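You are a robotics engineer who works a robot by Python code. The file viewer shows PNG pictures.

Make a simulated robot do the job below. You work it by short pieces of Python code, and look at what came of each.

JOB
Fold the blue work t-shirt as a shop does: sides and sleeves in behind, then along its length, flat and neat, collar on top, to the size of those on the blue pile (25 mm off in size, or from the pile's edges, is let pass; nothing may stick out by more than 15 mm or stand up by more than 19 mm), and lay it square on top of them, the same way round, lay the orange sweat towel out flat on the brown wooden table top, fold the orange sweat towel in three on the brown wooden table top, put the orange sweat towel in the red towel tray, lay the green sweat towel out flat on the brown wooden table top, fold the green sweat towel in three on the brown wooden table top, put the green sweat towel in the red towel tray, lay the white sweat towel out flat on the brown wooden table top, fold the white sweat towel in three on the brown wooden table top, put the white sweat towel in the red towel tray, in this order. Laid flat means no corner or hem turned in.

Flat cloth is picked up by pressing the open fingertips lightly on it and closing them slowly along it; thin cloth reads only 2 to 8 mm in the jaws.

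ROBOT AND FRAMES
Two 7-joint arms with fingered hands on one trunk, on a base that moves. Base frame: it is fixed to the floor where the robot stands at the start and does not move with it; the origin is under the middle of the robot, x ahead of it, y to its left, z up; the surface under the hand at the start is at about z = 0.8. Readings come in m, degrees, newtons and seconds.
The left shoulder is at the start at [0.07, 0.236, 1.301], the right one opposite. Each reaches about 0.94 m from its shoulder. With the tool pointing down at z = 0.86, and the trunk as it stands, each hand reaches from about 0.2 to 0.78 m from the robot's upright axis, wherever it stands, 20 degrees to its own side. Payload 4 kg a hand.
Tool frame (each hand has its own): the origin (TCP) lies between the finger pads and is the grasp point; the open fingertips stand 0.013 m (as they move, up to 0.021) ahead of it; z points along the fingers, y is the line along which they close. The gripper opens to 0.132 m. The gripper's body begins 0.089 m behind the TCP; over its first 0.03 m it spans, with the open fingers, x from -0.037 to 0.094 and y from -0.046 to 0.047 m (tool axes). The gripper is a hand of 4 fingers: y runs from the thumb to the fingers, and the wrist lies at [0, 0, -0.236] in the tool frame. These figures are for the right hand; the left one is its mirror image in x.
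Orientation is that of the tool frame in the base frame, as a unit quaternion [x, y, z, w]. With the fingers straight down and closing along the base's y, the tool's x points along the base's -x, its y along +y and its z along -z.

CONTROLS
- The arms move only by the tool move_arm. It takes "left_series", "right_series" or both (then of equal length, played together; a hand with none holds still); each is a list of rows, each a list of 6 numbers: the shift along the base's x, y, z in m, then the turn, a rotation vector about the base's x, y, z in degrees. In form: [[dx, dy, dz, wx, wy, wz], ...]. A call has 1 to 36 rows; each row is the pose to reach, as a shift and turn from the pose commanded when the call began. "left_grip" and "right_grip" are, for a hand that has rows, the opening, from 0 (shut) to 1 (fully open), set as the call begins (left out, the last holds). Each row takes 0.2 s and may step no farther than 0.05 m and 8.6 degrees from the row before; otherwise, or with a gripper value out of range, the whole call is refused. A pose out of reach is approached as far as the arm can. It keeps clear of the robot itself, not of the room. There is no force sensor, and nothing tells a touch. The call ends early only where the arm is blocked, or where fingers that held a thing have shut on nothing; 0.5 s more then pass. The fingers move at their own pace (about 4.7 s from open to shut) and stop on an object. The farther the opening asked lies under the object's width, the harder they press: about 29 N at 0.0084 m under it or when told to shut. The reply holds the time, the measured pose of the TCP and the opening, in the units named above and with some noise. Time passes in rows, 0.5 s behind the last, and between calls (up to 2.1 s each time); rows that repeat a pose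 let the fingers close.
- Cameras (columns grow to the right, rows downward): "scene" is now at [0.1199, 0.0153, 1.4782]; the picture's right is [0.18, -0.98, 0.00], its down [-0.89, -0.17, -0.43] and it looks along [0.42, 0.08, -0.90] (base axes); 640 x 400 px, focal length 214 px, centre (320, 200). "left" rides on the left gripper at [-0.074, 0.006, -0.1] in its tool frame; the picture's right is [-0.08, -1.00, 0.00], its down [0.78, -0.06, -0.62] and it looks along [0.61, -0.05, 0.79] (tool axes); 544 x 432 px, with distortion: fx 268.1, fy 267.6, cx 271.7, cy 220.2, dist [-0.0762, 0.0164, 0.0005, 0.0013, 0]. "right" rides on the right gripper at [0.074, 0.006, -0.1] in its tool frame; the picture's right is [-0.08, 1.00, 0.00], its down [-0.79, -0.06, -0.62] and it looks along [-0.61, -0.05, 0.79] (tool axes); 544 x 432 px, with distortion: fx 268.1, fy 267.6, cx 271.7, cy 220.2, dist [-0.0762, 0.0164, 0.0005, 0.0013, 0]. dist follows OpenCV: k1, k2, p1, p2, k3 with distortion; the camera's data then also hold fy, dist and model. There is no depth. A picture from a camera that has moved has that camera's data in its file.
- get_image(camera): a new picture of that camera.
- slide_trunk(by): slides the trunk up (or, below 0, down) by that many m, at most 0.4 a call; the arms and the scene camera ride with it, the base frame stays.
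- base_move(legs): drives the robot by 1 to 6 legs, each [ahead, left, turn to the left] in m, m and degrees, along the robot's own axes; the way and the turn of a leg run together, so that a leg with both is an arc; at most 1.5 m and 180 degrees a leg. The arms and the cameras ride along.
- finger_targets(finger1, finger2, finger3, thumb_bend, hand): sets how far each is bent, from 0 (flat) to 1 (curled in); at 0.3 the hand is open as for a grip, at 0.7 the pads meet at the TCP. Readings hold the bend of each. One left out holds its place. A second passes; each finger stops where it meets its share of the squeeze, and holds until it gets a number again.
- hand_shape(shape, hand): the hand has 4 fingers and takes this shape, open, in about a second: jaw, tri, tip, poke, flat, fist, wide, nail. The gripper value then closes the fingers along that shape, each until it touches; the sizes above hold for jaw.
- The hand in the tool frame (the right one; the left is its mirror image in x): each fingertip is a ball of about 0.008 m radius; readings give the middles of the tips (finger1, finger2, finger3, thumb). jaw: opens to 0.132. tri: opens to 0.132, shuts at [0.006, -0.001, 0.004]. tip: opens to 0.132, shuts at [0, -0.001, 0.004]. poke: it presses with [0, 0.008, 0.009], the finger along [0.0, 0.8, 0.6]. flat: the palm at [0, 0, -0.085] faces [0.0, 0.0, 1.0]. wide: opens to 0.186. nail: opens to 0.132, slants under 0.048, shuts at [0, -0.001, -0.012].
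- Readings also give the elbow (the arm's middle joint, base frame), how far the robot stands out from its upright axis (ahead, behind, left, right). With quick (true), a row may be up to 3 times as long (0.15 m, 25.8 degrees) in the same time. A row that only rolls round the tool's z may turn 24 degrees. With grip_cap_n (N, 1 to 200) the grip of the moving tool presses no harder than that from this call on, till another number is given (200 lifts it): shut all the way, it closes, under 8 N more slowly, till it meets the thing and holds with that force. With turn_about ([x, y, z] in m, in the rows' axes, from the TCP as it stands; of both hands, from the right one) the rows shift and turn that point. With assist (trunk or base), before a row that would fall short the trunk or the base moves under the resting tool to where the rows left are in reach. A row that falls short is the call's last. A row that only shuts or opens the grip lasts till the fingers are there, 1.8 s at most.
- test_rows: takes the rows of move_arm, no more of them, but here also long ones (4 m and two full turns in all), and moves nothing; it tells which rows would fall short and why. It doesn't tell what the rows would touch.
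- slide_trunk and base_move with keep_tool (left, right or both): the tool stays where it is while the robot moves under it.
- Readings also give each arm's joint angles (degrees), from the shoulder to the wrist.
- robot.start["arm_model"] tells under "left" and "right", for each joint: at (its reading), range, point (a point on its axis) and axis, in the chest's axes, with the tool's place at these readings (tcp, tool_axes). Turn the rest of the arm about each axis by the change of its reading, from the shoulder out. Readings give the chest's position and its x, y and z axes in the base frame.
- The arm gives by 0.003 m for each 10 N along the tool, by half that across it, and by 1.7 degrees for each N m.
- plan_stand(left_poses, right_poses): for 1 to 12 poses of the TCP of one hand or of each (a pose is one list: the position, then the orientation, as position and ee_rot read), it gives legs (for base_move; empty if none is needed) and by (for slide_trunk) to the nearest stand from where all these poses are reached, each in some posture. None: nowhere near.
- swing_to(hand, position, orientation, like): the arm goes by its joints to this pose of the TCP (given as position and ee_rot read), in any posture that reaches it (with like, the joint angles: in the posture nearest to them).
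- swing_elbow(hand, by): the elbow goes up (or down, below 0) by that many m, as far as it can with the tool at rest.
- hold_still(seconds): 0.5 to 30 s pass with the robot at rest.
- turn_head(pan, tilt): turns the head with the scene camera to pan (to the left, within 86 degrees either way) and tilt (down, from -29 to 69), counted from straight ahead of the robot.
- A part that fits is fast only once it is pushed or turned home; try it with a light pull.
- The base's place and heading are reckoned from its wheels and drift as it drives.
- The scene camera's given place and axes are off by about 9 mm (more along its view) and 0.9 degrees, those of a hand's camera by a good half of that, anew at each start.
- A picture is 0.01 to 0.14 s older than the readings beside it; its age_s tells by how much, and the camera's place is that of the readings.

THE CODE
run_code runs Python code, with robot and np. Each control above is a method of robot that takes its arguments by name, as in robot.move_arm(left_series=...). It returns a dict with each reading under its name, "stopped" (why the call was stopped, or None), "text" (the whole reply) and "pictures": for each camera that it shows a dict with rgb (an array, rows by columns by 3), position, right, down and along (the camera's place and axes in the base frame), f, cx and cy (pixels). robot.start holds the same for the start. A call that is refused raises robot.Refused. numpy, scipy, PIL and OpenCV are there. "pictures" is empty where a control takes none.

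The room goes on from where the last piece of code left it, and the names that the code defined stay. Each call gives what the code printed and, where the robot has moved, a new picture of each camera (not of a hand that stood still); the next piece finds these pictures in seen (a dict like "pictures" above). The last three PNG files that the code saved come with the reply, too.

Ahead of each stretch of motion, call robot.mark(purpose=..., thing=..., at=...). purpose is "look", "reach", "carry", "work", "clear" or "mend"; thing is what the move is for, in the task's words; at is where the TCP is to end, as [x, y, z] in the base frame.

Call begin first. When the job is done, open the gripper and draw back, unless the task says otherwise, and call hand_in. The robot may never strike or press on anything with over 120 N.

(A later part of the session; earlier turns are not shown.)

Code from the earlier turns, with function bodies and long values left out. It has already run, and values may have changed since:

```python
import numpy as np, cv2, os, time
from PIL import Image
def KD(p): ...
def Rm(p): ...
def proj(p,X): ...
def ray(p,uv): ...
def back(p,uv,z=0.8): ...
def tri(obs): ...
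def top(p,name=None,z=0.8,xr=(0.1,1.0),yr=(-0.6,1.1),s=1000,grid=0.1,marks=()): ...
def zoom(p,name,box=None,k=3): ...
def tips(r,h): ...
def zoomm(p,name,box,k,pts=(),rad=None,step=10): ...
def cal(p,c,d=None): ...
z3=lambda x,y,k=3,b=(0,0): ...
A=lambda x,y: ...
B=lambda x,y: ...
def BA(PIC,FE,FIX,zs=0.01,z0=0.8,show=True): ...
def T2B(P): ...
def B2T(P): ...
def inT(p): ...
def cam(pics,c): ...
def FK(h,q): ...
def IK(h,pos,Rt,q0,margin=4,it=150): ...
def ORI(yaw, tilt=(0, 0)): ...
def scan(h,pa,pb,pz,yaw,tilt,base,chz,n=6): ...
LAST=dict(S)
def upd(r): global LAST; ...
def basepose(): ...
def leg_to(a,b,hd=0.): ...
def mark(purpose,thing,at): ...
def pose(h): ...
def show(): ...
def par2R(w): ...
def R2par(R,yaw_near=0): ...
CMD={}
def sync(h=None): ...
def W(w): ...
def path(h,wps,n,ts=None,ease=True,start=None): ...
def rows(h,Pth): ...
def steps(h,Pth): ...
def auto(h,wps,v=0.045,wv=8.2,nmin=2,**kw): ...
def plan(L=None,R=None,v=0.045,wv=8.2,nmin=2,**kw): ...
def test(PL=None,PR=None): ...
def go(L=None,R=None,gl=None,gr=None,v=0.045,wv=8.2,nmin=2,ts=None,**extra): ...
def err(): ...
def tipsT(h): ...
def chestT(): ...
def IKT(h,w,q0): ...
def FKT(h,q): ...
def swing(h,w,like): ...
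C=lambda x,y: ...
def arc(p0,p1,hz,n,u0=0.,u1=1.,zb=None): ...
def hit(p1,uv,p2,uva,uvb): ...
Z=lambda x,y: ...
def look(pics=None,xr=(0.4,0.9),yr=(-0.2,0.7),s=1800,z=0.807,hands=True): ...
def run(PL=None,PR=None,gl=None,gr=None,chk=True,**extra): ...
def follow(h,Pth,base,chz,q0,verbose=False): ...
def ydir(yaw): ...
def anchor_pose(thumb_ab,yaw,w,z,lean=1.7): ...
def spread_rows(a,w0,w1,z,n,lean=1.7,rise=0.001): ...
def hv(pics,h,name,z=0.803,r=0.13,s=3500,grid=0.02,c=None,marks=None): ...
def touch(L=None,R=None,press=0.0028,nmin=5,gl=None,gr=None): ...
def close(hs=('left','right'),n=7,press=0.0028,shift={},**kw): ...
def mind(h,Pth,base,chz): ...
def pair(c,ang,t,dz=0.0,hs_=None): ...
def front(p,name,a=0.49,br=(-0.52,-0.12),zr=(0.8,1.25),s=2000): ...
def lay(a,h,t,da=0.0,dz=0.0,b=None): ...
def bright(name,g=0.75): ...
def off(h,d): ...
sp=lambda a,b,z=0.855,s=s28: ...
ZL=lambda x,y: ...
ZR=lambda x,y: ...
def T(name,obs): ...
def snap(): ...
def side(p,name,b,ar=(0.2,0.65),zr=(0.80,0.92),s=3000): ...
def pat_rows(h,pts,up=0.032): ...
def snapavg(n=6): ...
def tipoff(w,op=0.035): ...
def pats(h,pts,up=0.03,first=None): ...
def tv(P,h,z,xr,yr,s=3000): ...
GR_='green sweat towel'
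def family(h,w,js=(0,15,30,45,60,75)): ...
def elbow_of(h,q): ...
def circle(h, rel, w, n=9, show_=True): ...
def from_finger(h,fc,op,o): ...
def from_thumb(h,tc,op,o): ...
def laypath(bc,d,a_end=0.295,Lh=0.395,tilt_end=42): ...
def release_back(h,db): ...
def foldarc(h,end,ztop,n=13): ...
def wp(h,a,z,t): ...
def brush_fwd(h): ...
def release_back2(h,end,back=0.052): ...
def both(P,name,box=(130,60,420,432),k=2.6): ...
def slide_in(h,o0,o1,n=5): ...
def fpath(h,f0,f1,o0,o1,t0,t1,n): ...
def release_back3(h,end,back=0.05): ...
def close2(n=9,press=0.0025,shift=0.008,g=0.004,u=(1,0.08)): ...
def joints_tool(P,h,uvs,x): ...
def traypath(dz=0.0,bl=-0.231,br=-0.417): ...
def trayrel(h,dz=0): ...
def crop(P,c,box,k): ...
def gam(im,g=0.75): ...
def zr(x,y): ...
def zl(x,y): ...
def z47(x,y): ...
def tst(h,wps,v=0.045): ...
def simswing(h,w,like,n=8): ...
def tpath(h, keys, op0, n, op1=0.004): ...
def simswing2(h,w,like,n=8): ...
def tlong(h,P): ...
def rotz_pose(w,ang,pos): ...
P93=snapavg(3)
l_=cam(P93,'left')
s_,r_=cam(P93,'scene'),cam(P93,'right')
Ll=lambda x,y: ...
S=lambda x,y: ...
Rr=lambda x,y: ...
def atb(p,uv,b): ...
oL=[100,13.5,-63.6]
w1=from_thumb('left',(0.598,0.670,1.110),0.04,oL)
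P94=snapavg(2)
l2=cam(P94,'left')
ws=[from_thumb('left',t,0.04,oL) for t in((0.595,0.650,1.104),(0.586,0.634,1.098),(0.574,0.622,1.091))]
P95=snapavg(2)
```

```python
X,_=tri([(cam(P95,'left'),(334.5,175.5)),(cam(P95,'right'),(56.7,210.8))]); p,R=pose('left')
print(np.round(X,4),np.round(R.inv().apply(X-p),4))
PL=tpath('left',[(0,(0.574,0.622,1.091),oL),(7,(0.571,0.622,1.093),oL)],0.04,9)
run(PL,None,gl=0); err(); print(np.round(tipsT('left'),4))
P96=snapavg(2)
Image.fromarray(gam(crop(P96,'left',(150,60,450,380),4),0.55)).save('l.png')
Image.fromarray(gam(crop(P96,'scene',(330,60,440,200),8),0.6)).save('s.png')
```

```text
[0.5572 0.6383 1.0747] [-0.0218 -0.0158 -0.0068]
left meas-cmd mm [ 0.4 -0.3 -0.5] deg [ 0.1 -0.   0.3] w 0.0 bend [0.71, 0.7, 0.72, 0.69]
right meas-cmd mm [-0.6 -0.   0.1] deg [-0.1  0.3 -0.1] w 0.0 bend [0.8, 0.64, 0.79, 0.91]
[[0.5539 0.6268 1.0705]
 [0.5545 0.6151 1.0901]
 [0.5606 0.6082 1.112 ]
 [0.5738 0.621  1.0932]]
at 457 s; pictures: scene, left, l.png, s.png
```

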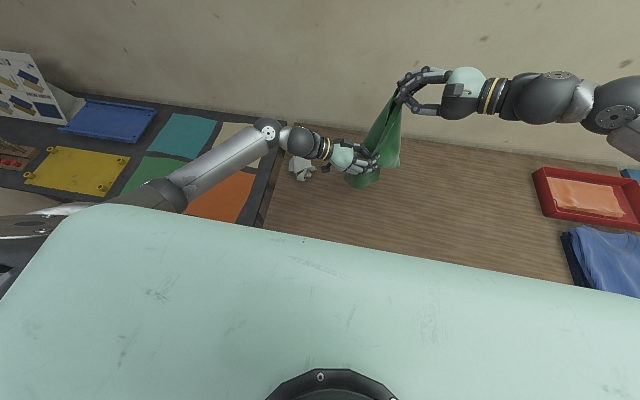

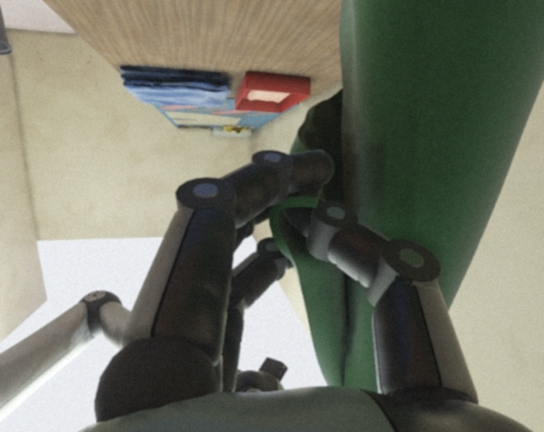

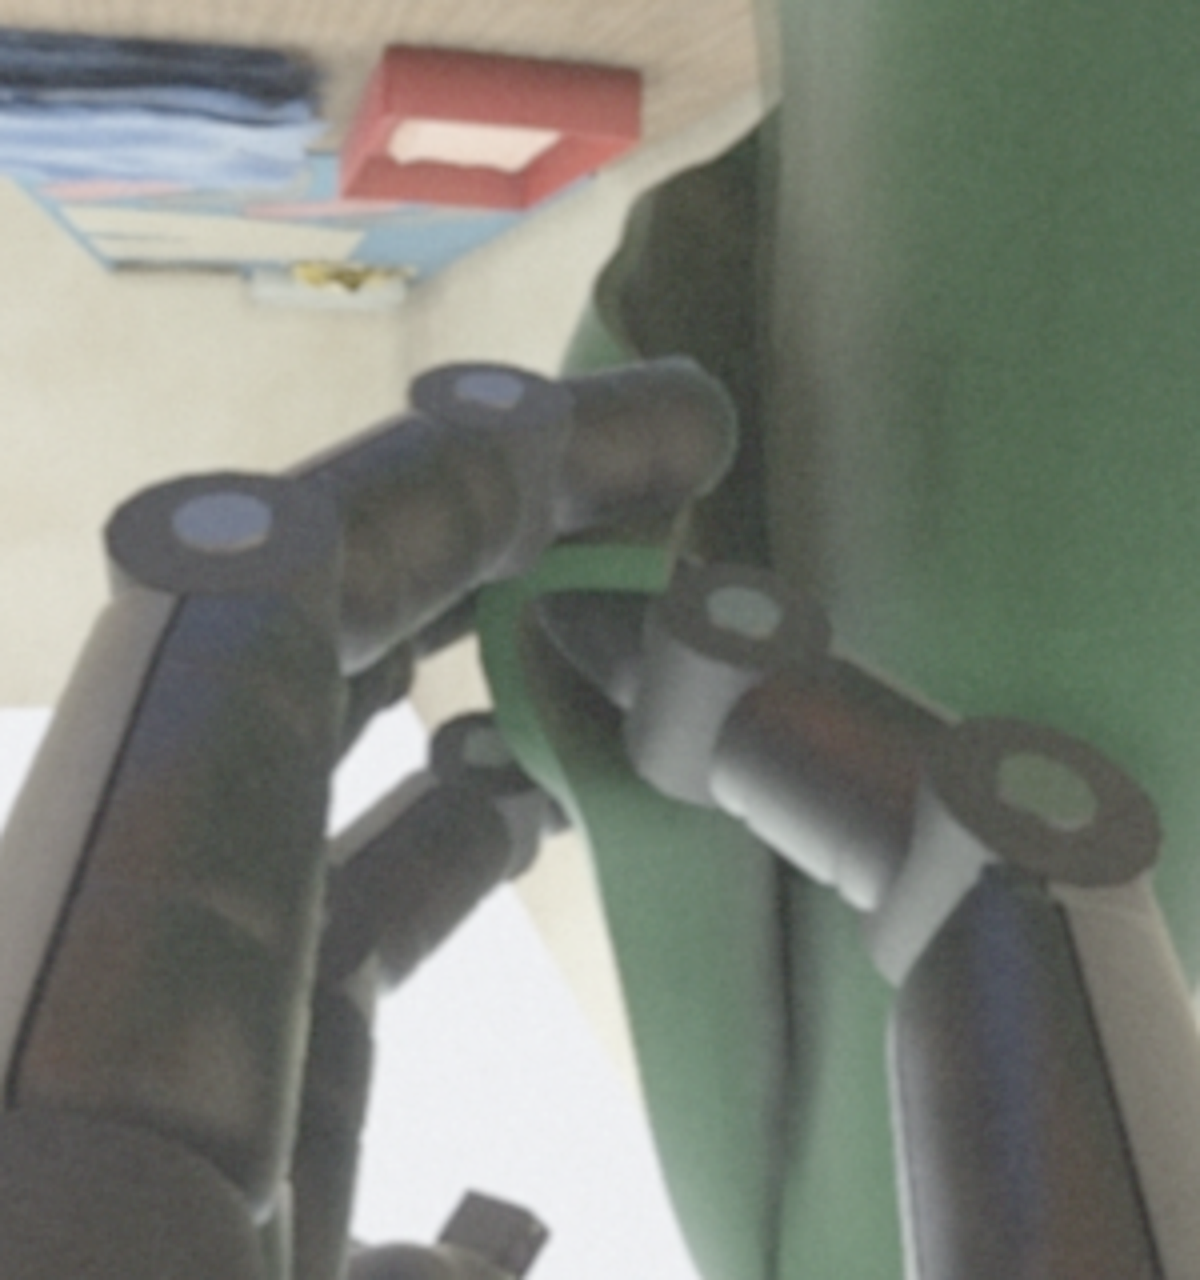

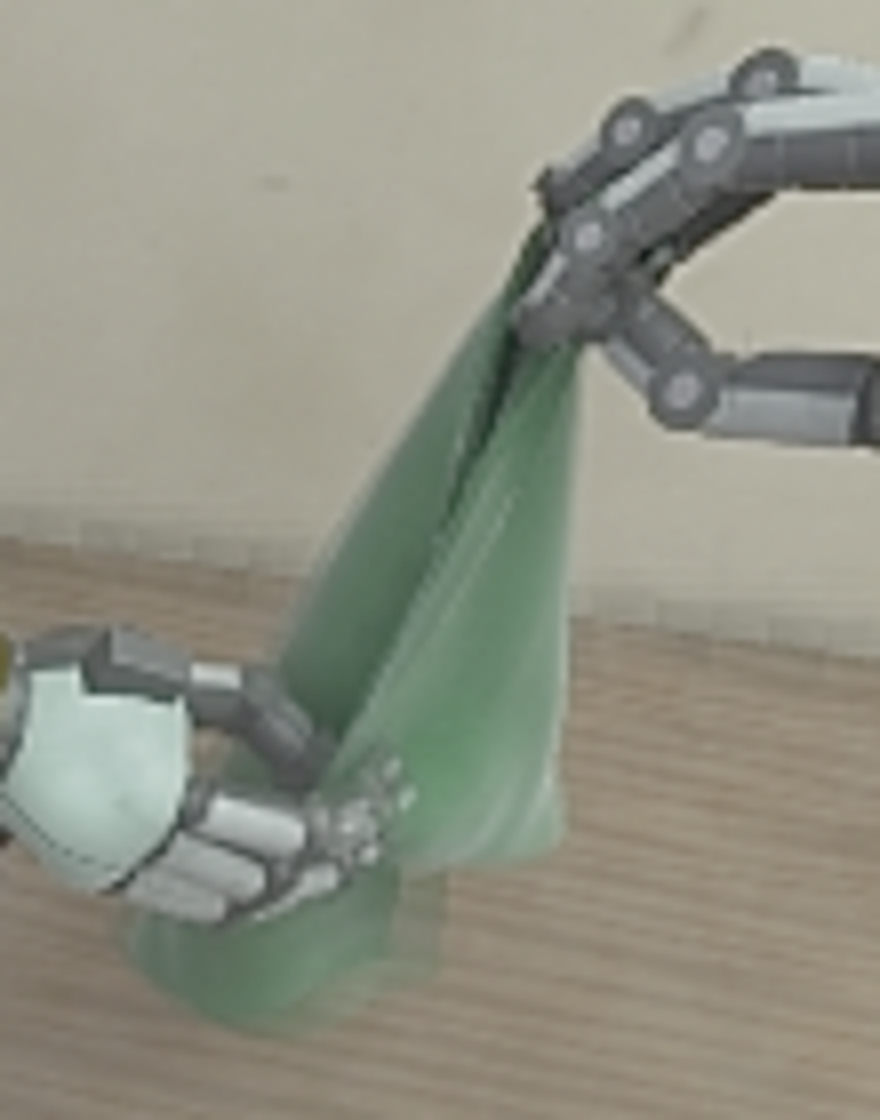

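```python
def mk(yawend,tl,n=26):
    c=CMD['right'].copy()
    wR=[[0.65,0.59,1.305,-100,58,36],[0.70,0.575,1.30,-165,70,6],[0.71,0.57,1.295,yawend,tl,0]]
    PRr=path('right',wR,n,ts=[0.3,0.62,1.0])
    cl=CMD['left']
    wL=[[0.615,0.69,1.135,97,30,-48],[0.685,0.745,1.205,93,52,-22],[0.71,0.77,1.29,90,tl,0]]
    PLl=path('left',wL,n,ts=[0.3,0.62,1.0])
    return PLl,PRr
for ye,tl in((-235,66),(-235,56),(-245,60),(-225,66)):
    PL,PR=mk(ye,tl,30)
    print(ye,tl,np.round(steps('left',PL),3),np.round(steps('right',PR),3),'dmax',np.round(np.linalg.norm(PL[:,:3]-PR[:,:3],axis=1)[[0,3,6,10,15,20,25,29]],3))
    print('  ',robot.test_rows(left_series=rows('left',PL),right_series=rows('right',PR))['text'].split('\n')[0][:300])
```

```text
-235 66 [0.016 4.832] [0.008 7.342] dmax [0.217 0.211 0.205 0.199 0.196 0.195 0.199 0.2  ]
   every row is in reach
-235 56 [0.016 5.063] [0.008 7.342] dmax [0.217 0.211 0.205 0.199 0.196 0.195 0.199 0.2  ]
   every row is in reach
-245 60 [0.016 4.952] [0.008 7.68 ] dmax [0.217 0.211 0.205 0.199 0.196 0.195 0.199 0.2  ]
   every row is in reach
-225 66 [0.016 4.832] [0.008 7.401] dmax [0.217 0.211 0.205 0.199 0.196 0.195 0.199 0.2  ]
   every row is in reach
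at 457 s; pictures: scene
```

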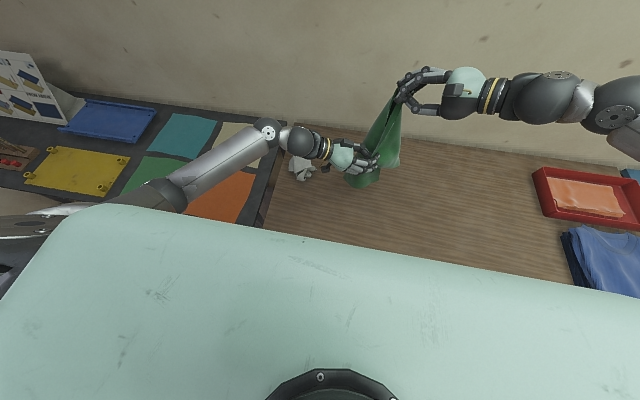

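```python
PL,PR=mk(-245,60,30)
mark('work',GR_,[0.71,0.67,1.29])
run(PL,PR); show(); err()
snap()
P97=snapavg(2)
Image.fromarray(gam(crop(P97,'scene',(260,30,460,210),6),0.6)).save('s.png')
Image.fromarray(gam(np.hstack([P97['left']['rgb'],P97['right']['rgb']]),0.7)).resize((1632,648)).save('l.png')
```

```text
left [0.7106 0.7711 1.2896] y [-0.5  -0.   -0.87] z [ 0.87  0.   -0.5 ] w 0.0 jaw [99.2, 24.5, -93.9, 111.9, -84.5, -52.3, -2.5] elb [0.45 1.05 1.5 ]
right [0.7098 0.571  1.295 ] y [-0.45 -0.42 -0.79] z [ 0.87  0.   -0.5 ] w 0.0 jaw [35.4, 19.8, -39.5, 120.5, 35.0, -88.1, 163.0] elb [0.32 0.37 1.19]
base [ 0.0457  0.7049 -1.0428] chest 1.4483 t 463.6
left meas-cmd mm [ 0.6  1.1 -0.4] deg [-0.2  0.1  0.1] w 0.0 bend [0.77, 0.67, 0.79, 0.72]
right meas-cmd mm [-0.2  1.  -0. ] deg [ 0.1 -0.1 -0. ] w 0.0 bend [0.8, 0.64, 0.79, 0.93]
at 465 s; pictures: scene, right, left, s.png, l.png
```

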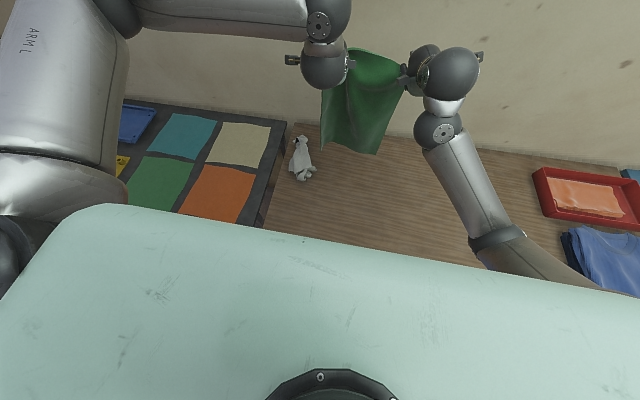

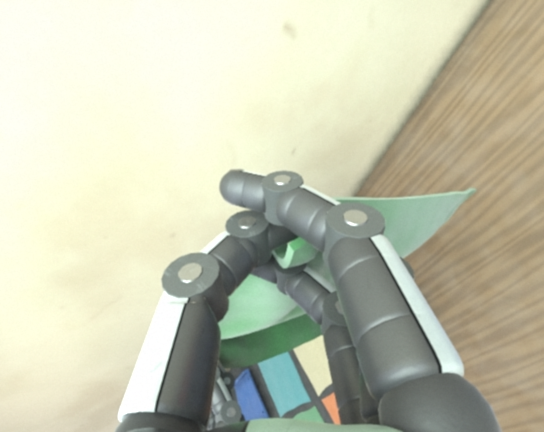

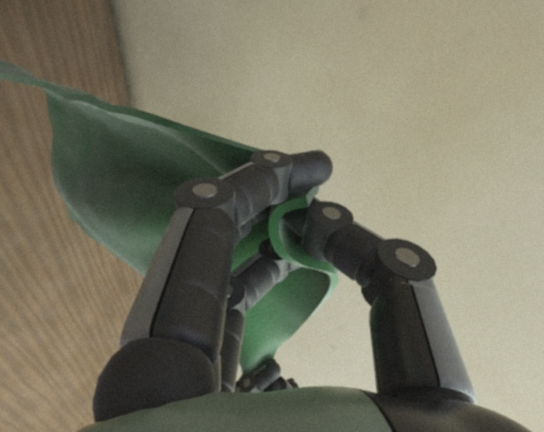

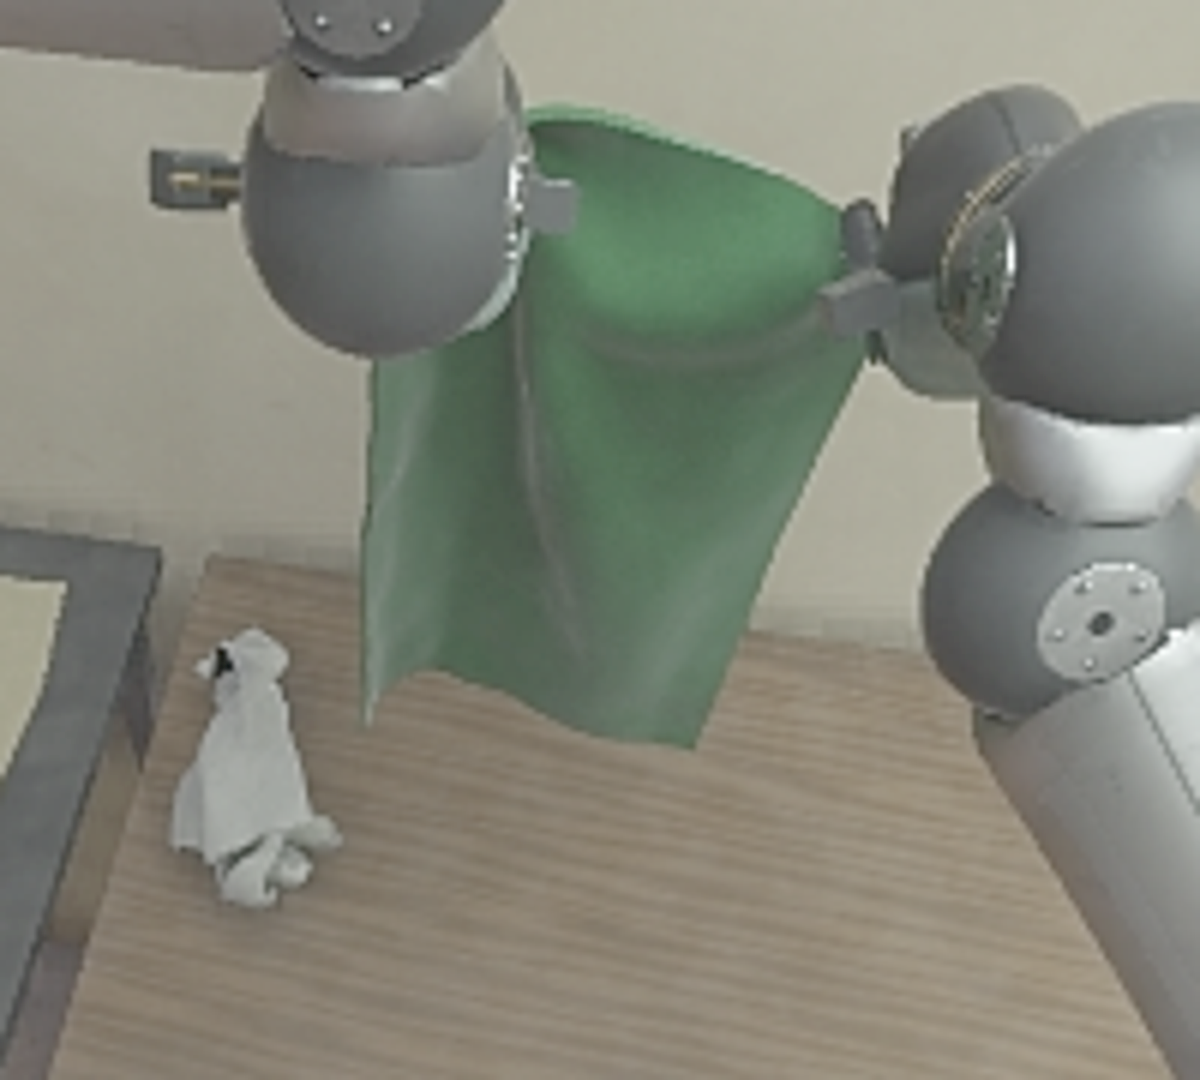

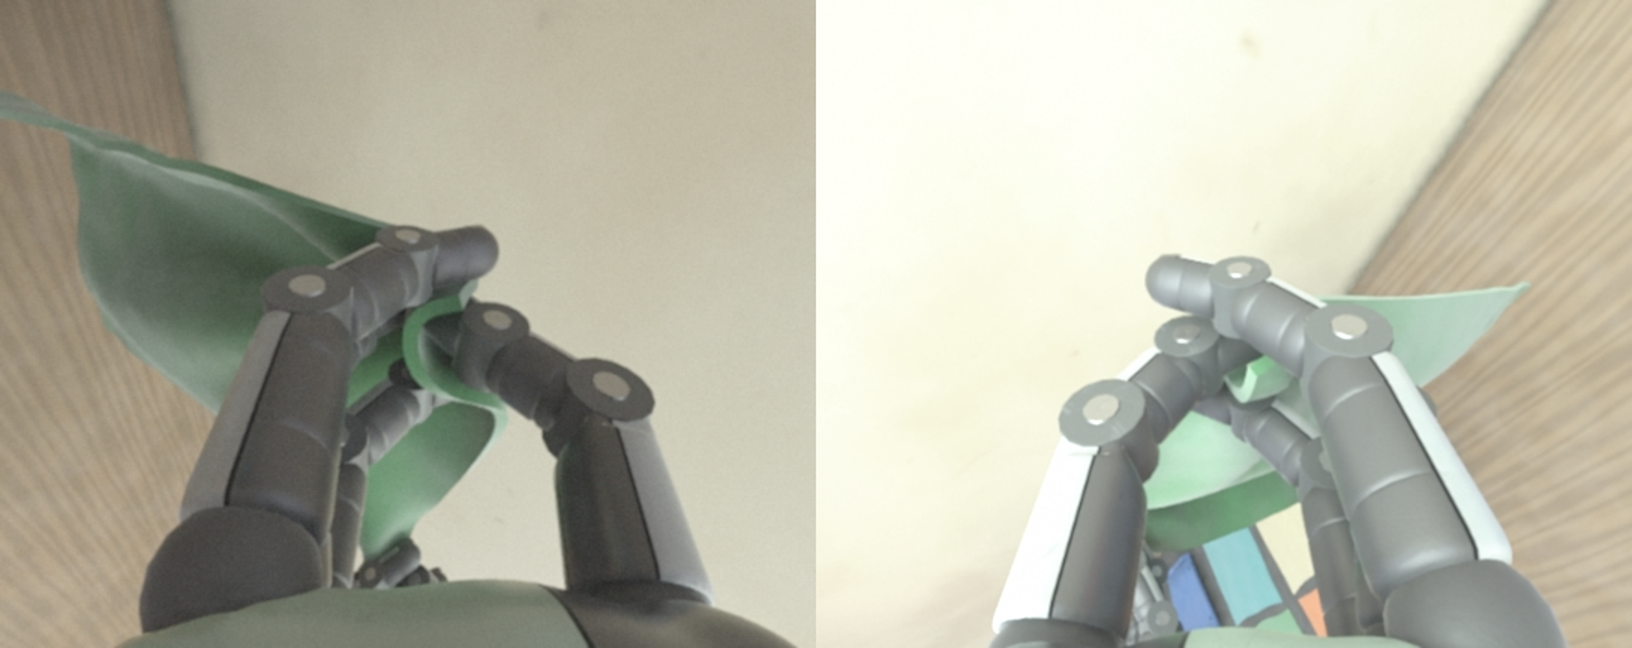

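```python
mark('carry',GR_,[0.66,0.26,1.29])
upd(robot.base_move(legs=[leg_to(0.0,0.275,0)])); sync(); show(); print(CMD)
def laypath2(bc,d,yr,**kw):
    L,R=laypath(bc,d,**kw)
    for i,w in enumerate(R): w[3]=yr[i] if hasattr(yr,'__len__') else yr
    return L,R
for yr in(-245,-240,-232):
    L,R=laypath2(0.275,0.222,yr); PL,PR=plan(L,R,v=0.035)
    print(yr,len(PL),robot.test_rows(left_series=rows('left',PL[:36]),right_series=rows('right',PR[:36]))['text'][:400])
```

```text
left [0.6629 0.368  1.2902] y [-0.5  -0.02 -0.87] z [ 0.86  0.02 -0.5 ] w 0.0 jaw [99.3, 24.4, -93.9, 111.9, -84.7, -52.3, -2.2] elb [0.39 0.64 1.5 ]
right [0.6683 0.1684 1.2953] y [-0.44 -0.43 -0.79] z [ 0.87  0.03 -0.5 ] w 0.0 jaw [35.4, 19.7, -39.4, 120.5, 35.0, -88.2, 162.8] elb [ 0.29 -0.04  1.19]
base [0.0045 0.2908 0.5572] chest 1.4482 t 468.3
{'left': array([ 0.66287288,  0.36796333,  1.2902    , 91.69728797, 59.86060827,
        1.6642457 ]), 'right': array([ 6.68341041e-01,  1.68354336e-01,  1.29530000e+00, -2.43428206e+02,
        6.00213853e+01,  1.84219461e+00])}
-245 27 every row is in reach
left fingertips at the last pose, as now bent (base frame): [[0.202, 0.466, 0.839], [0.199, 0.442, 0.819], [0.215, 0.422, 0.843], [0.206, 0.444, 0.834]]
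right fingertips at the last pose, as now bent (base frame): [[0.27, 0.215, 0.855], [0.248, 0.218, 0.82], [0.245, 0.251, 0.839], [0.249, 0.223, 0.834]]
-240 27 every row is in reach
left fingertips at the last pose, as now bent (base frame): [[0.202, 0.466, 0.839], [0.199, 0.442, 0.819], [0.215, 0.422, 0.843], [0.206, 0.444, 0.834]]
right fingertips at the last pose, as now bent (base frame): [[0.27, 0.217, 0.855], [0.249, 0.217, 0.821], [0.244, 0.251, 0.837], [0.249, 0.223, 0.834]]
-232 27 every row is in reach
left fingertips at the last pose, as now bent (base frame): [[0.202, 0.466, 0.839], [0.199, 0.442, 0.819], [0.215, 0.422, 0.843], [0.206, 0.444, 0.834]]
right fingertips at the last pose, as now bent (base frame): [[0.27, 0.221, 0.856], [0.25, 0.215, 0.821], [0.241, 0.25, 0.835], [0.249, 0.221, 0.834]]
at 470 s; pictures: scene, right, left
```

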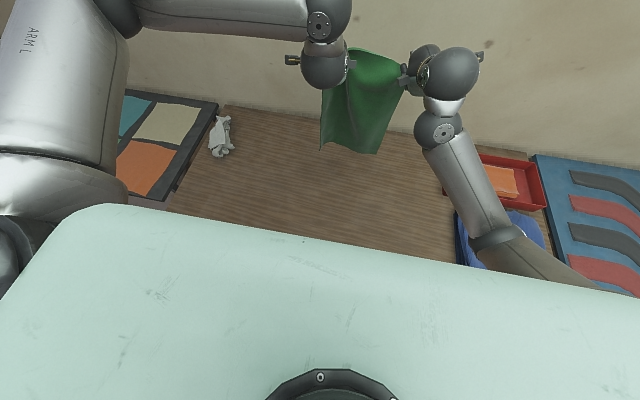

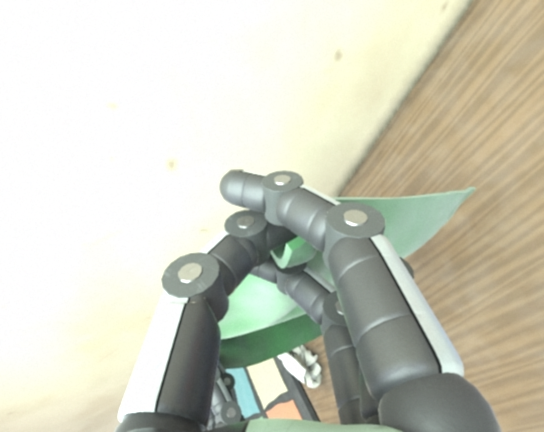

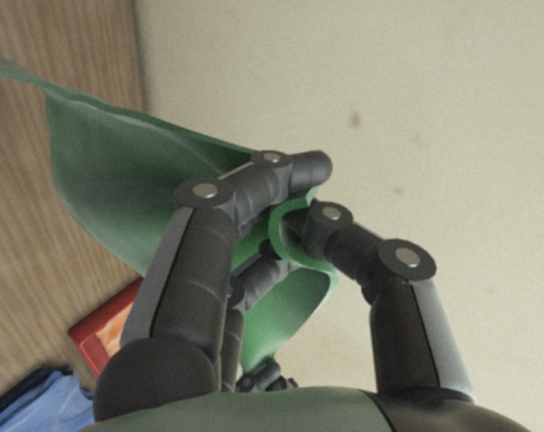

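```python
mark('work',GR_,[0.295,0.275,0.835])
L,R=laypath2(0.278,0.222,-245)
go([L[0]],[R[0]],v=0.025,nmin=6); show(); err()
snap(); P98=snapavg(2)
Image.fromarray(gam(crop(P98,'scene',(280,40,440,200),7),0.6)).save('s.png')
```

```text
left [0.7658 0.3896 1.231 ] y [-0.57  0.   -0.82] z [ 0.82 -0.   -0.57] w 0.0 jaw [95.5, 26.8, -100.2, 91.6, -52.1, -43.5, -37.2] elb [0.39 0.66 1.47]
right [0.7653 0.171  1.2361] y [-0.52 -0.42 -0.74] z [ 0.82 -0.   -0.57] w 0.0 jaw [34.7, 0.7, -24.2, 96.7, 33.9, -75.3, 145.2] elb [0.3  0.06 1.18]
base [0.0046 0.2907 0.5572] chest 1.4476 t 472.0
left meas-cmd mm [ 0.8  0.6 -1. ] deg [-0.1  0.  -0.2] w 0.0 bend [0.77, 0.67, 0.79, 0.72]
right meas-cmd mm [0.3 4.  0.1] deg [-0.1  0.1  0.1] w 0.0 bend [0.8, 0.64, 0.8, 0.93]
at 474 s; pictures: scene, right, left, s.png
```

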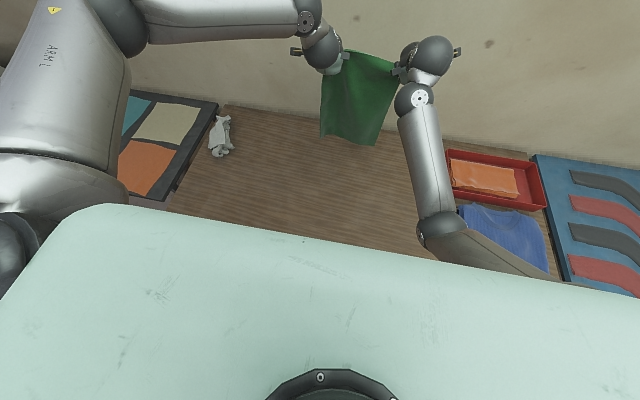

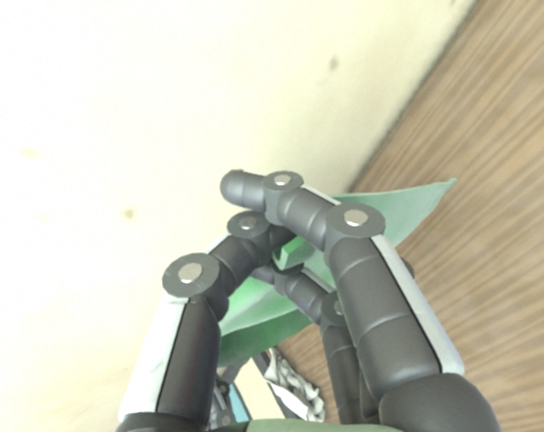

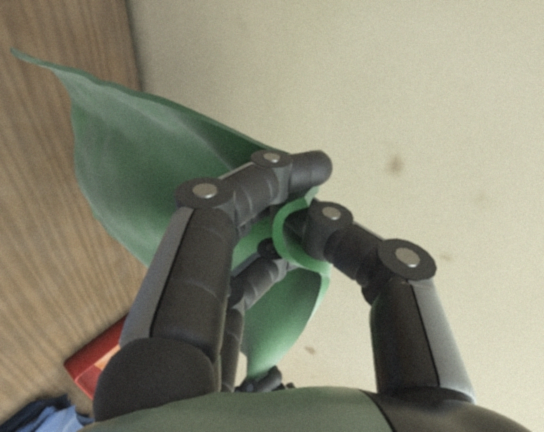

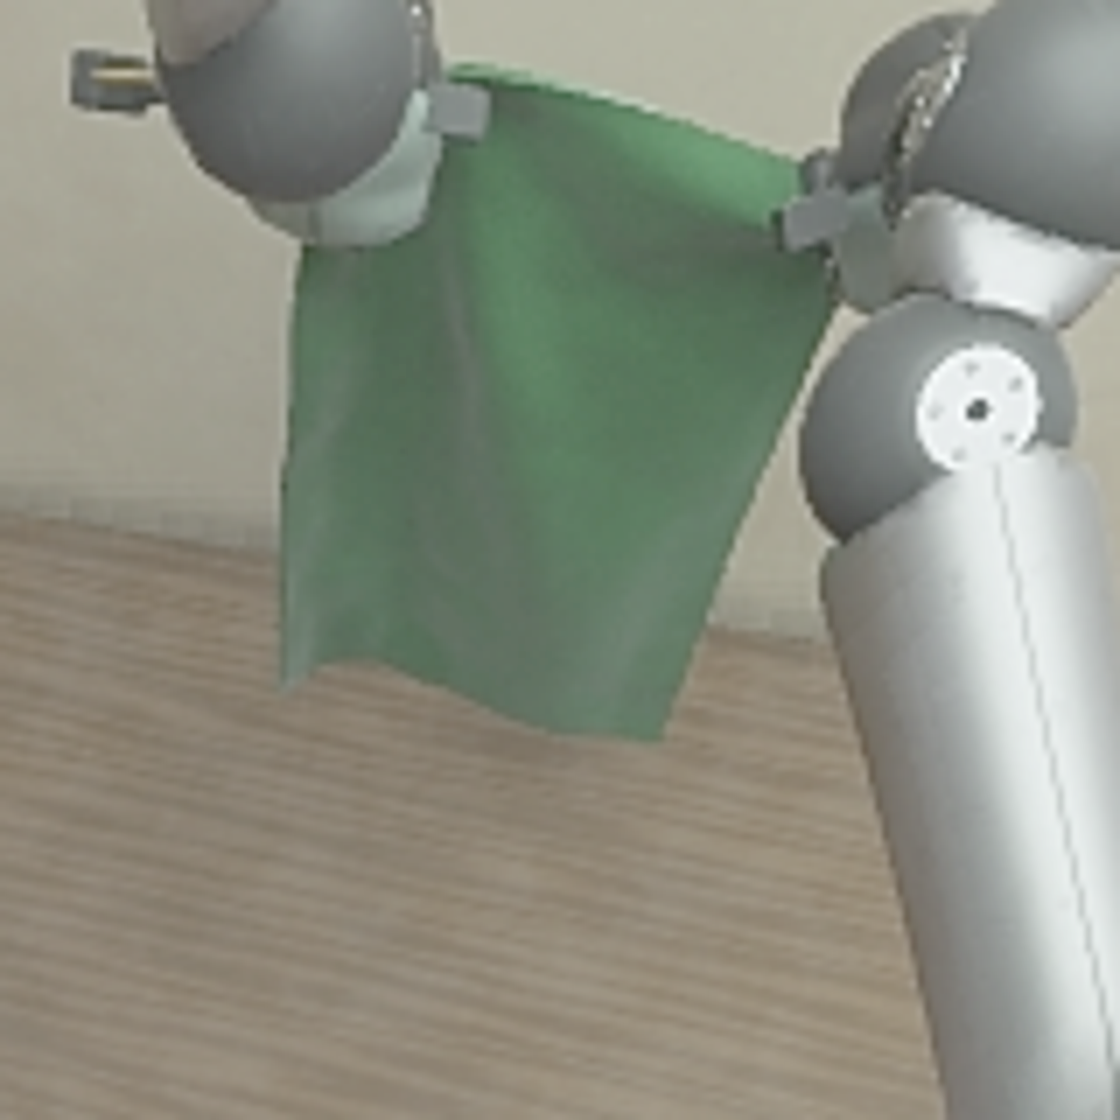

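```python
P98=snapavg(1)
s_,r_,l_=cam(P98,'scene'),cam(P98,'right'),cam(P98,'left')
Image.fromarray(gam(crop(P98,'scene',(305,90,400,160),12),0.6)).save('s.png')
Image.fromarray(gam(crop(P98,'left',(0,30,300,280),4),0.55)).save('l.png')
T('BL',[(s_,(321.1,138.9)),(l_,(12,48))]); T('BR',[(s_,(374.7,145.7)),(r_,(457,179))])
print('bulge',hit(s_,(331.4,134.3),l_,(55,68),(75,140)), hit(s_,(325,135),l_,(30,58),(60,70)))
```

```text
BL [0.7746 0.4231 0.8637] [[-0.1, 0.0], [0.4, 0.4]]
BR [0.7995 0.1737 0.8458] [[0.5, 0.4], [-1.9, 0.8]]
bulge [0.80591244 0.38072394 0.8695055 ] [0.79448795 0.40848931 0.87106309]
at 474 s; pictures: s.png, l.png
```

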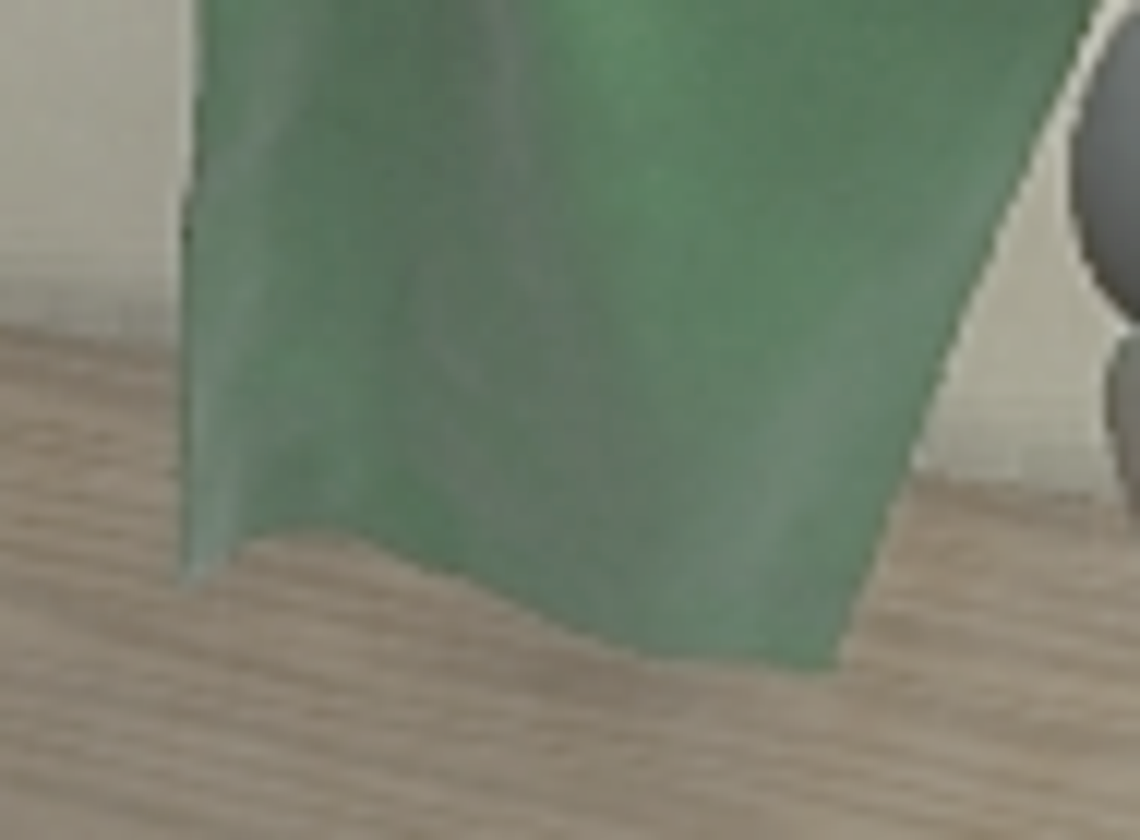

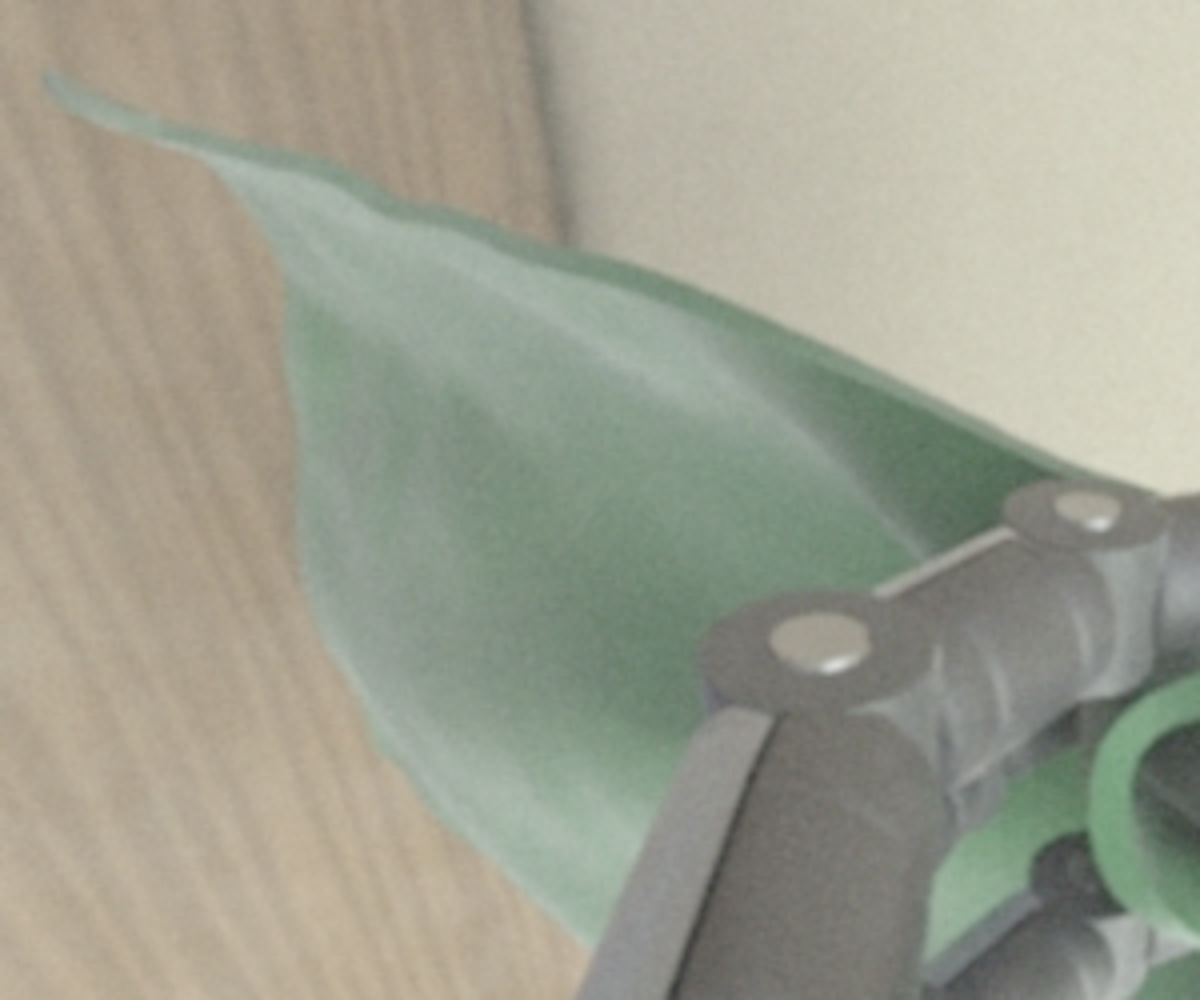

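```python
L,R=laypath2(0.283,0.218,-245,Lh=0.39)
PL,PR=plan(L[1:],R[1:],v=0.035)
run(PL,PR); show(); err()
P99=snapavg(3)
top(cam(P99,'scene'),'s.png',z=0.805,xr=(0.25,0.85),yr=(-0.05,0.6),s=1600,grid=0.05); bright('s.png',0.7)
Image.fromarray(gam(np.hstack([P99['left']['rgb'],P99['right']['rgb']]),0.7)).resize((1632,648)).save('l.png')
```

```text
left [0.294  0.3932 0.833 ] y [-0.74 -0.01 -0.67] z [ 0.67 -0.   -0.74] w 0.0 jaw [56.7, 9.4, -147.2, 107.9, -22.7, -90.3, -11.4] elb [0.34 0.57 1.24]
right [0.2935 0.176  0.8376] y [-0.67 -0.42 -0.61] z [ 0.67  0.   -0.74] w 0.0 jaw [-33.6, 18.3, -45.7, 107.8, 46.0, -26.4, 161.0] elb [-0.09 -0.04  1.16]
base [0.0045 0.2908 0.5572] chest 1.4486 t 478.8
left meas-cmd mm [-1.   1.2 -0. ] deg [-0.3  0.   0.2] w 0.0 bend [0.77, 0.67, 0.79, 0.72]
right meas-cmd mm [-1.5  2.   0.6] deg [ 0.  -0.3  0.1] w 0.0 bend [0.8, 0.64, 0.8, 0.93]
at 479 s; pictures: scene, right, left, s.png, l.png
```

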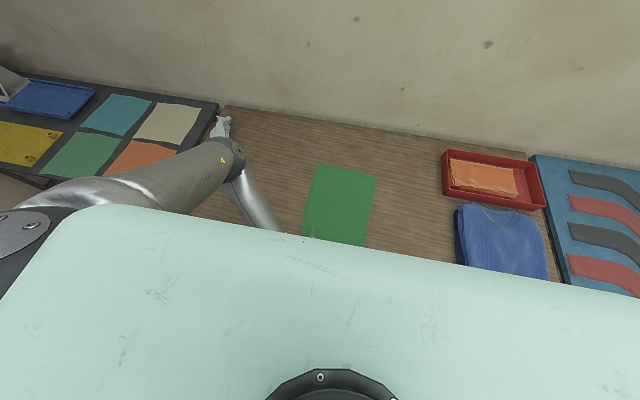

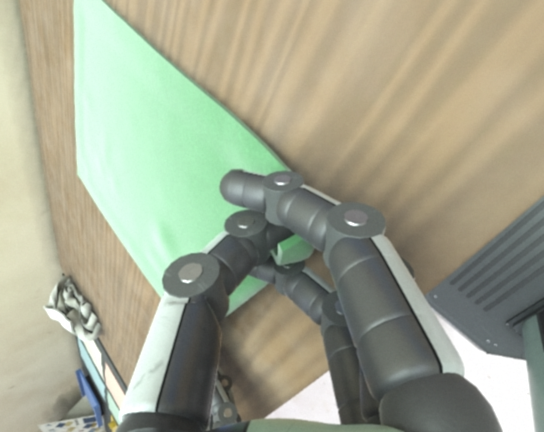

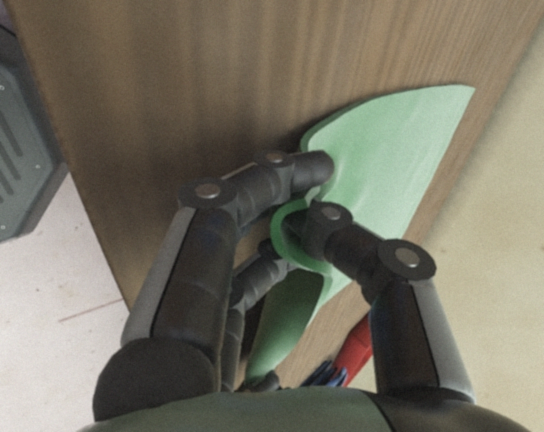

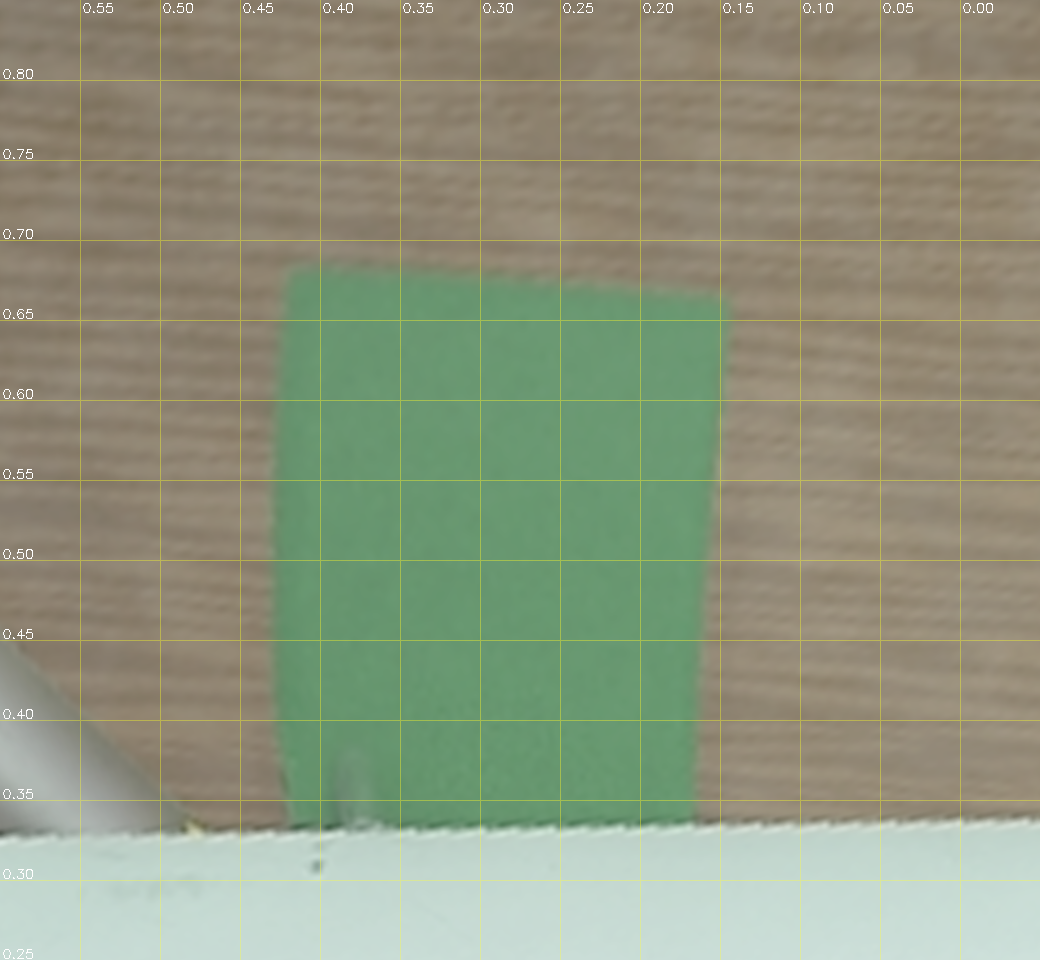

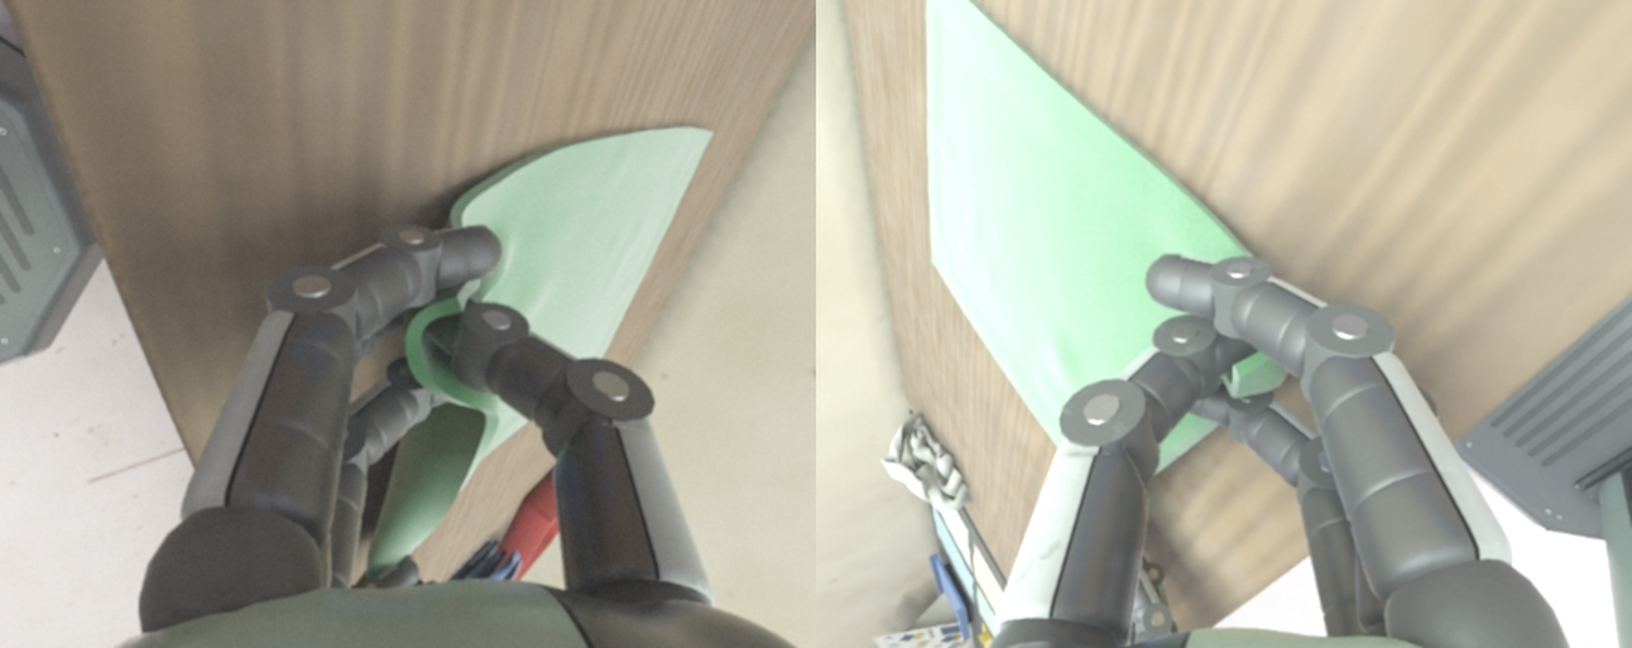

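```python
PL=release_back('left',0.012); PR=release_back('right',-0.012)
print(np.round(PL,3))
print(robot.test_rows(left_series=rows('left',PL),right_series=rows('right',PR))['text'][:600])
base=basepose(); chz=LAST['chest position'][2]
print('L'); res=circle('left',np.array([0.285,0.405,0.81])-[base[0],base[1],chz],[86,4,0])
print('R'); res=circle('right',np.array([0.27,0.185,0.81])-[base[0],base[1],chz],[86,4,0])
```

```text
[[ 0.295  0.392  0.834 90.    42.     0.   ]
 [ 0.293  0.392  0.835 90.    42.     0.   ]
 [ 0.291  0.392  0.835 90.    42.     0.   ]
 [ 0.287  0.392  0.835 90.    42.     0.   ]
 [ 0.275  0.396  0.835 90.    42.     0.   ]
 [ 0.258  0.399  0.835 90.    42.     0.   ]
 [ 0.245  0.402  0.839 90.    39.     0.   ]
 [ 0.242  0.403  0.849 90.    35.274  0.   ]
 [ 0.24   0.404  0.861 90.    30.131  0.   ]
 [ 0.24   0.404  0.871 90.    24.138  0.   ]
 [ 0.245  0.404  0.88  90.    17.862  0.   ]
 [ 0.254  0.404  0.887 90.    11.869  0.   ]
 [ 0.265  0.404  0.891 90.     6.726  0.   ]
 [ 0.275  0.404  0.893 90.     3.     0.   ]]
every row is in reach
left fingertips at the last pose, as now bent (base frame): [[0.182, 0.48, 0.894], [0.168, 0.454, 0.884], [0.196, 0.436, 0.895], [0.182, 0.457, 0.891]]
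right fingertips at the last pose, as now bent (base frame): [[0.258, 0.211, 0.901], [0.22, 0.21, 0.887], [0.229, 0.246, 0.9], [0.228, 0.216, 0.896]]
L
0 0.0 [ -22   13  -33  108   20  -79 -169] elb [-0.03  0.29 -0.33]
15 0.0 [ -14   21  -32  107  -38  -78 -110] elb [ 0.01  0.34 -0.33]
30 0.0 [ -3  27 -42 104 -59 -73 -79] elb [ 0.08  0.37 -0.32]
45 0.0 [  9  32 -57 104 -64 -66 -62] elb [ 0.13  0.39 -0.3 ]
60 0.0 [ 22  34 -74 104 -63 -60 -49] elb [ 0.19  0.4  -0.28]
75 0.0 [ 36  34 -92 104 -59 -53 -39] elb [ 0.25  0.4  -0.25]
90 0.0 [  49   31 -110  105  -54  -47  -29] elb [ 0.3   0.39 -0.21]
105 0.0 [  61   24 -125  106  -47  -41  -19] elb [ 0.34  0.35 -0.17]
120 0.0 [  70   16 -139  106  -40  -37  -10] elb [ 0.38  0.31 -0.14]
135 3.9 [  74    8 -147  107  -35  -33   -2] elb [ 0.39  0.27 -0.12]
R
0 0.0 [ -21   15  -38  108   23  -79 -158] elb [-0.03 -0.31 -0.33]
15 0.0 [-13  23 -37 107 -37 -78 -97] elb [ 0.02 -0.36 -0.33]
30 0.0 [ -1  28 -47 105 -59 -73 -66] elb [ 0.08 -0.38 -0.32]
45 0.0 [ 12  31 -62 104 -64 -67 -49] elb [ 0.14 -0.39 -0.3 ]
60 0.0 [ 25  33 -80 104 -63 -60 -36] elb [ 0.2  -0.4  -0.28]
75 0.0 [ 39  32 -97 105 -60 -54 -25] elb [ 0.26 -0.39 -0.25]
90 0.0 [  51   27 -114  106  -54  -47  -15] elb [ 0.31 -0.37 -0.21]
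105 0.0 [  62   20 -128  106  -48  -42   -6] elb [ 0.35 -0.34 -0.18]
120 0.0 [  70   11 -141  107  -40  -37    4] elb [ 0.38 -0.29 -0.14]
135 5.8 [  73    5 -147  107  -37  -35   10] elb [ 0.39 -0.25 -0.12]
at 479 s; pictures: scene
```

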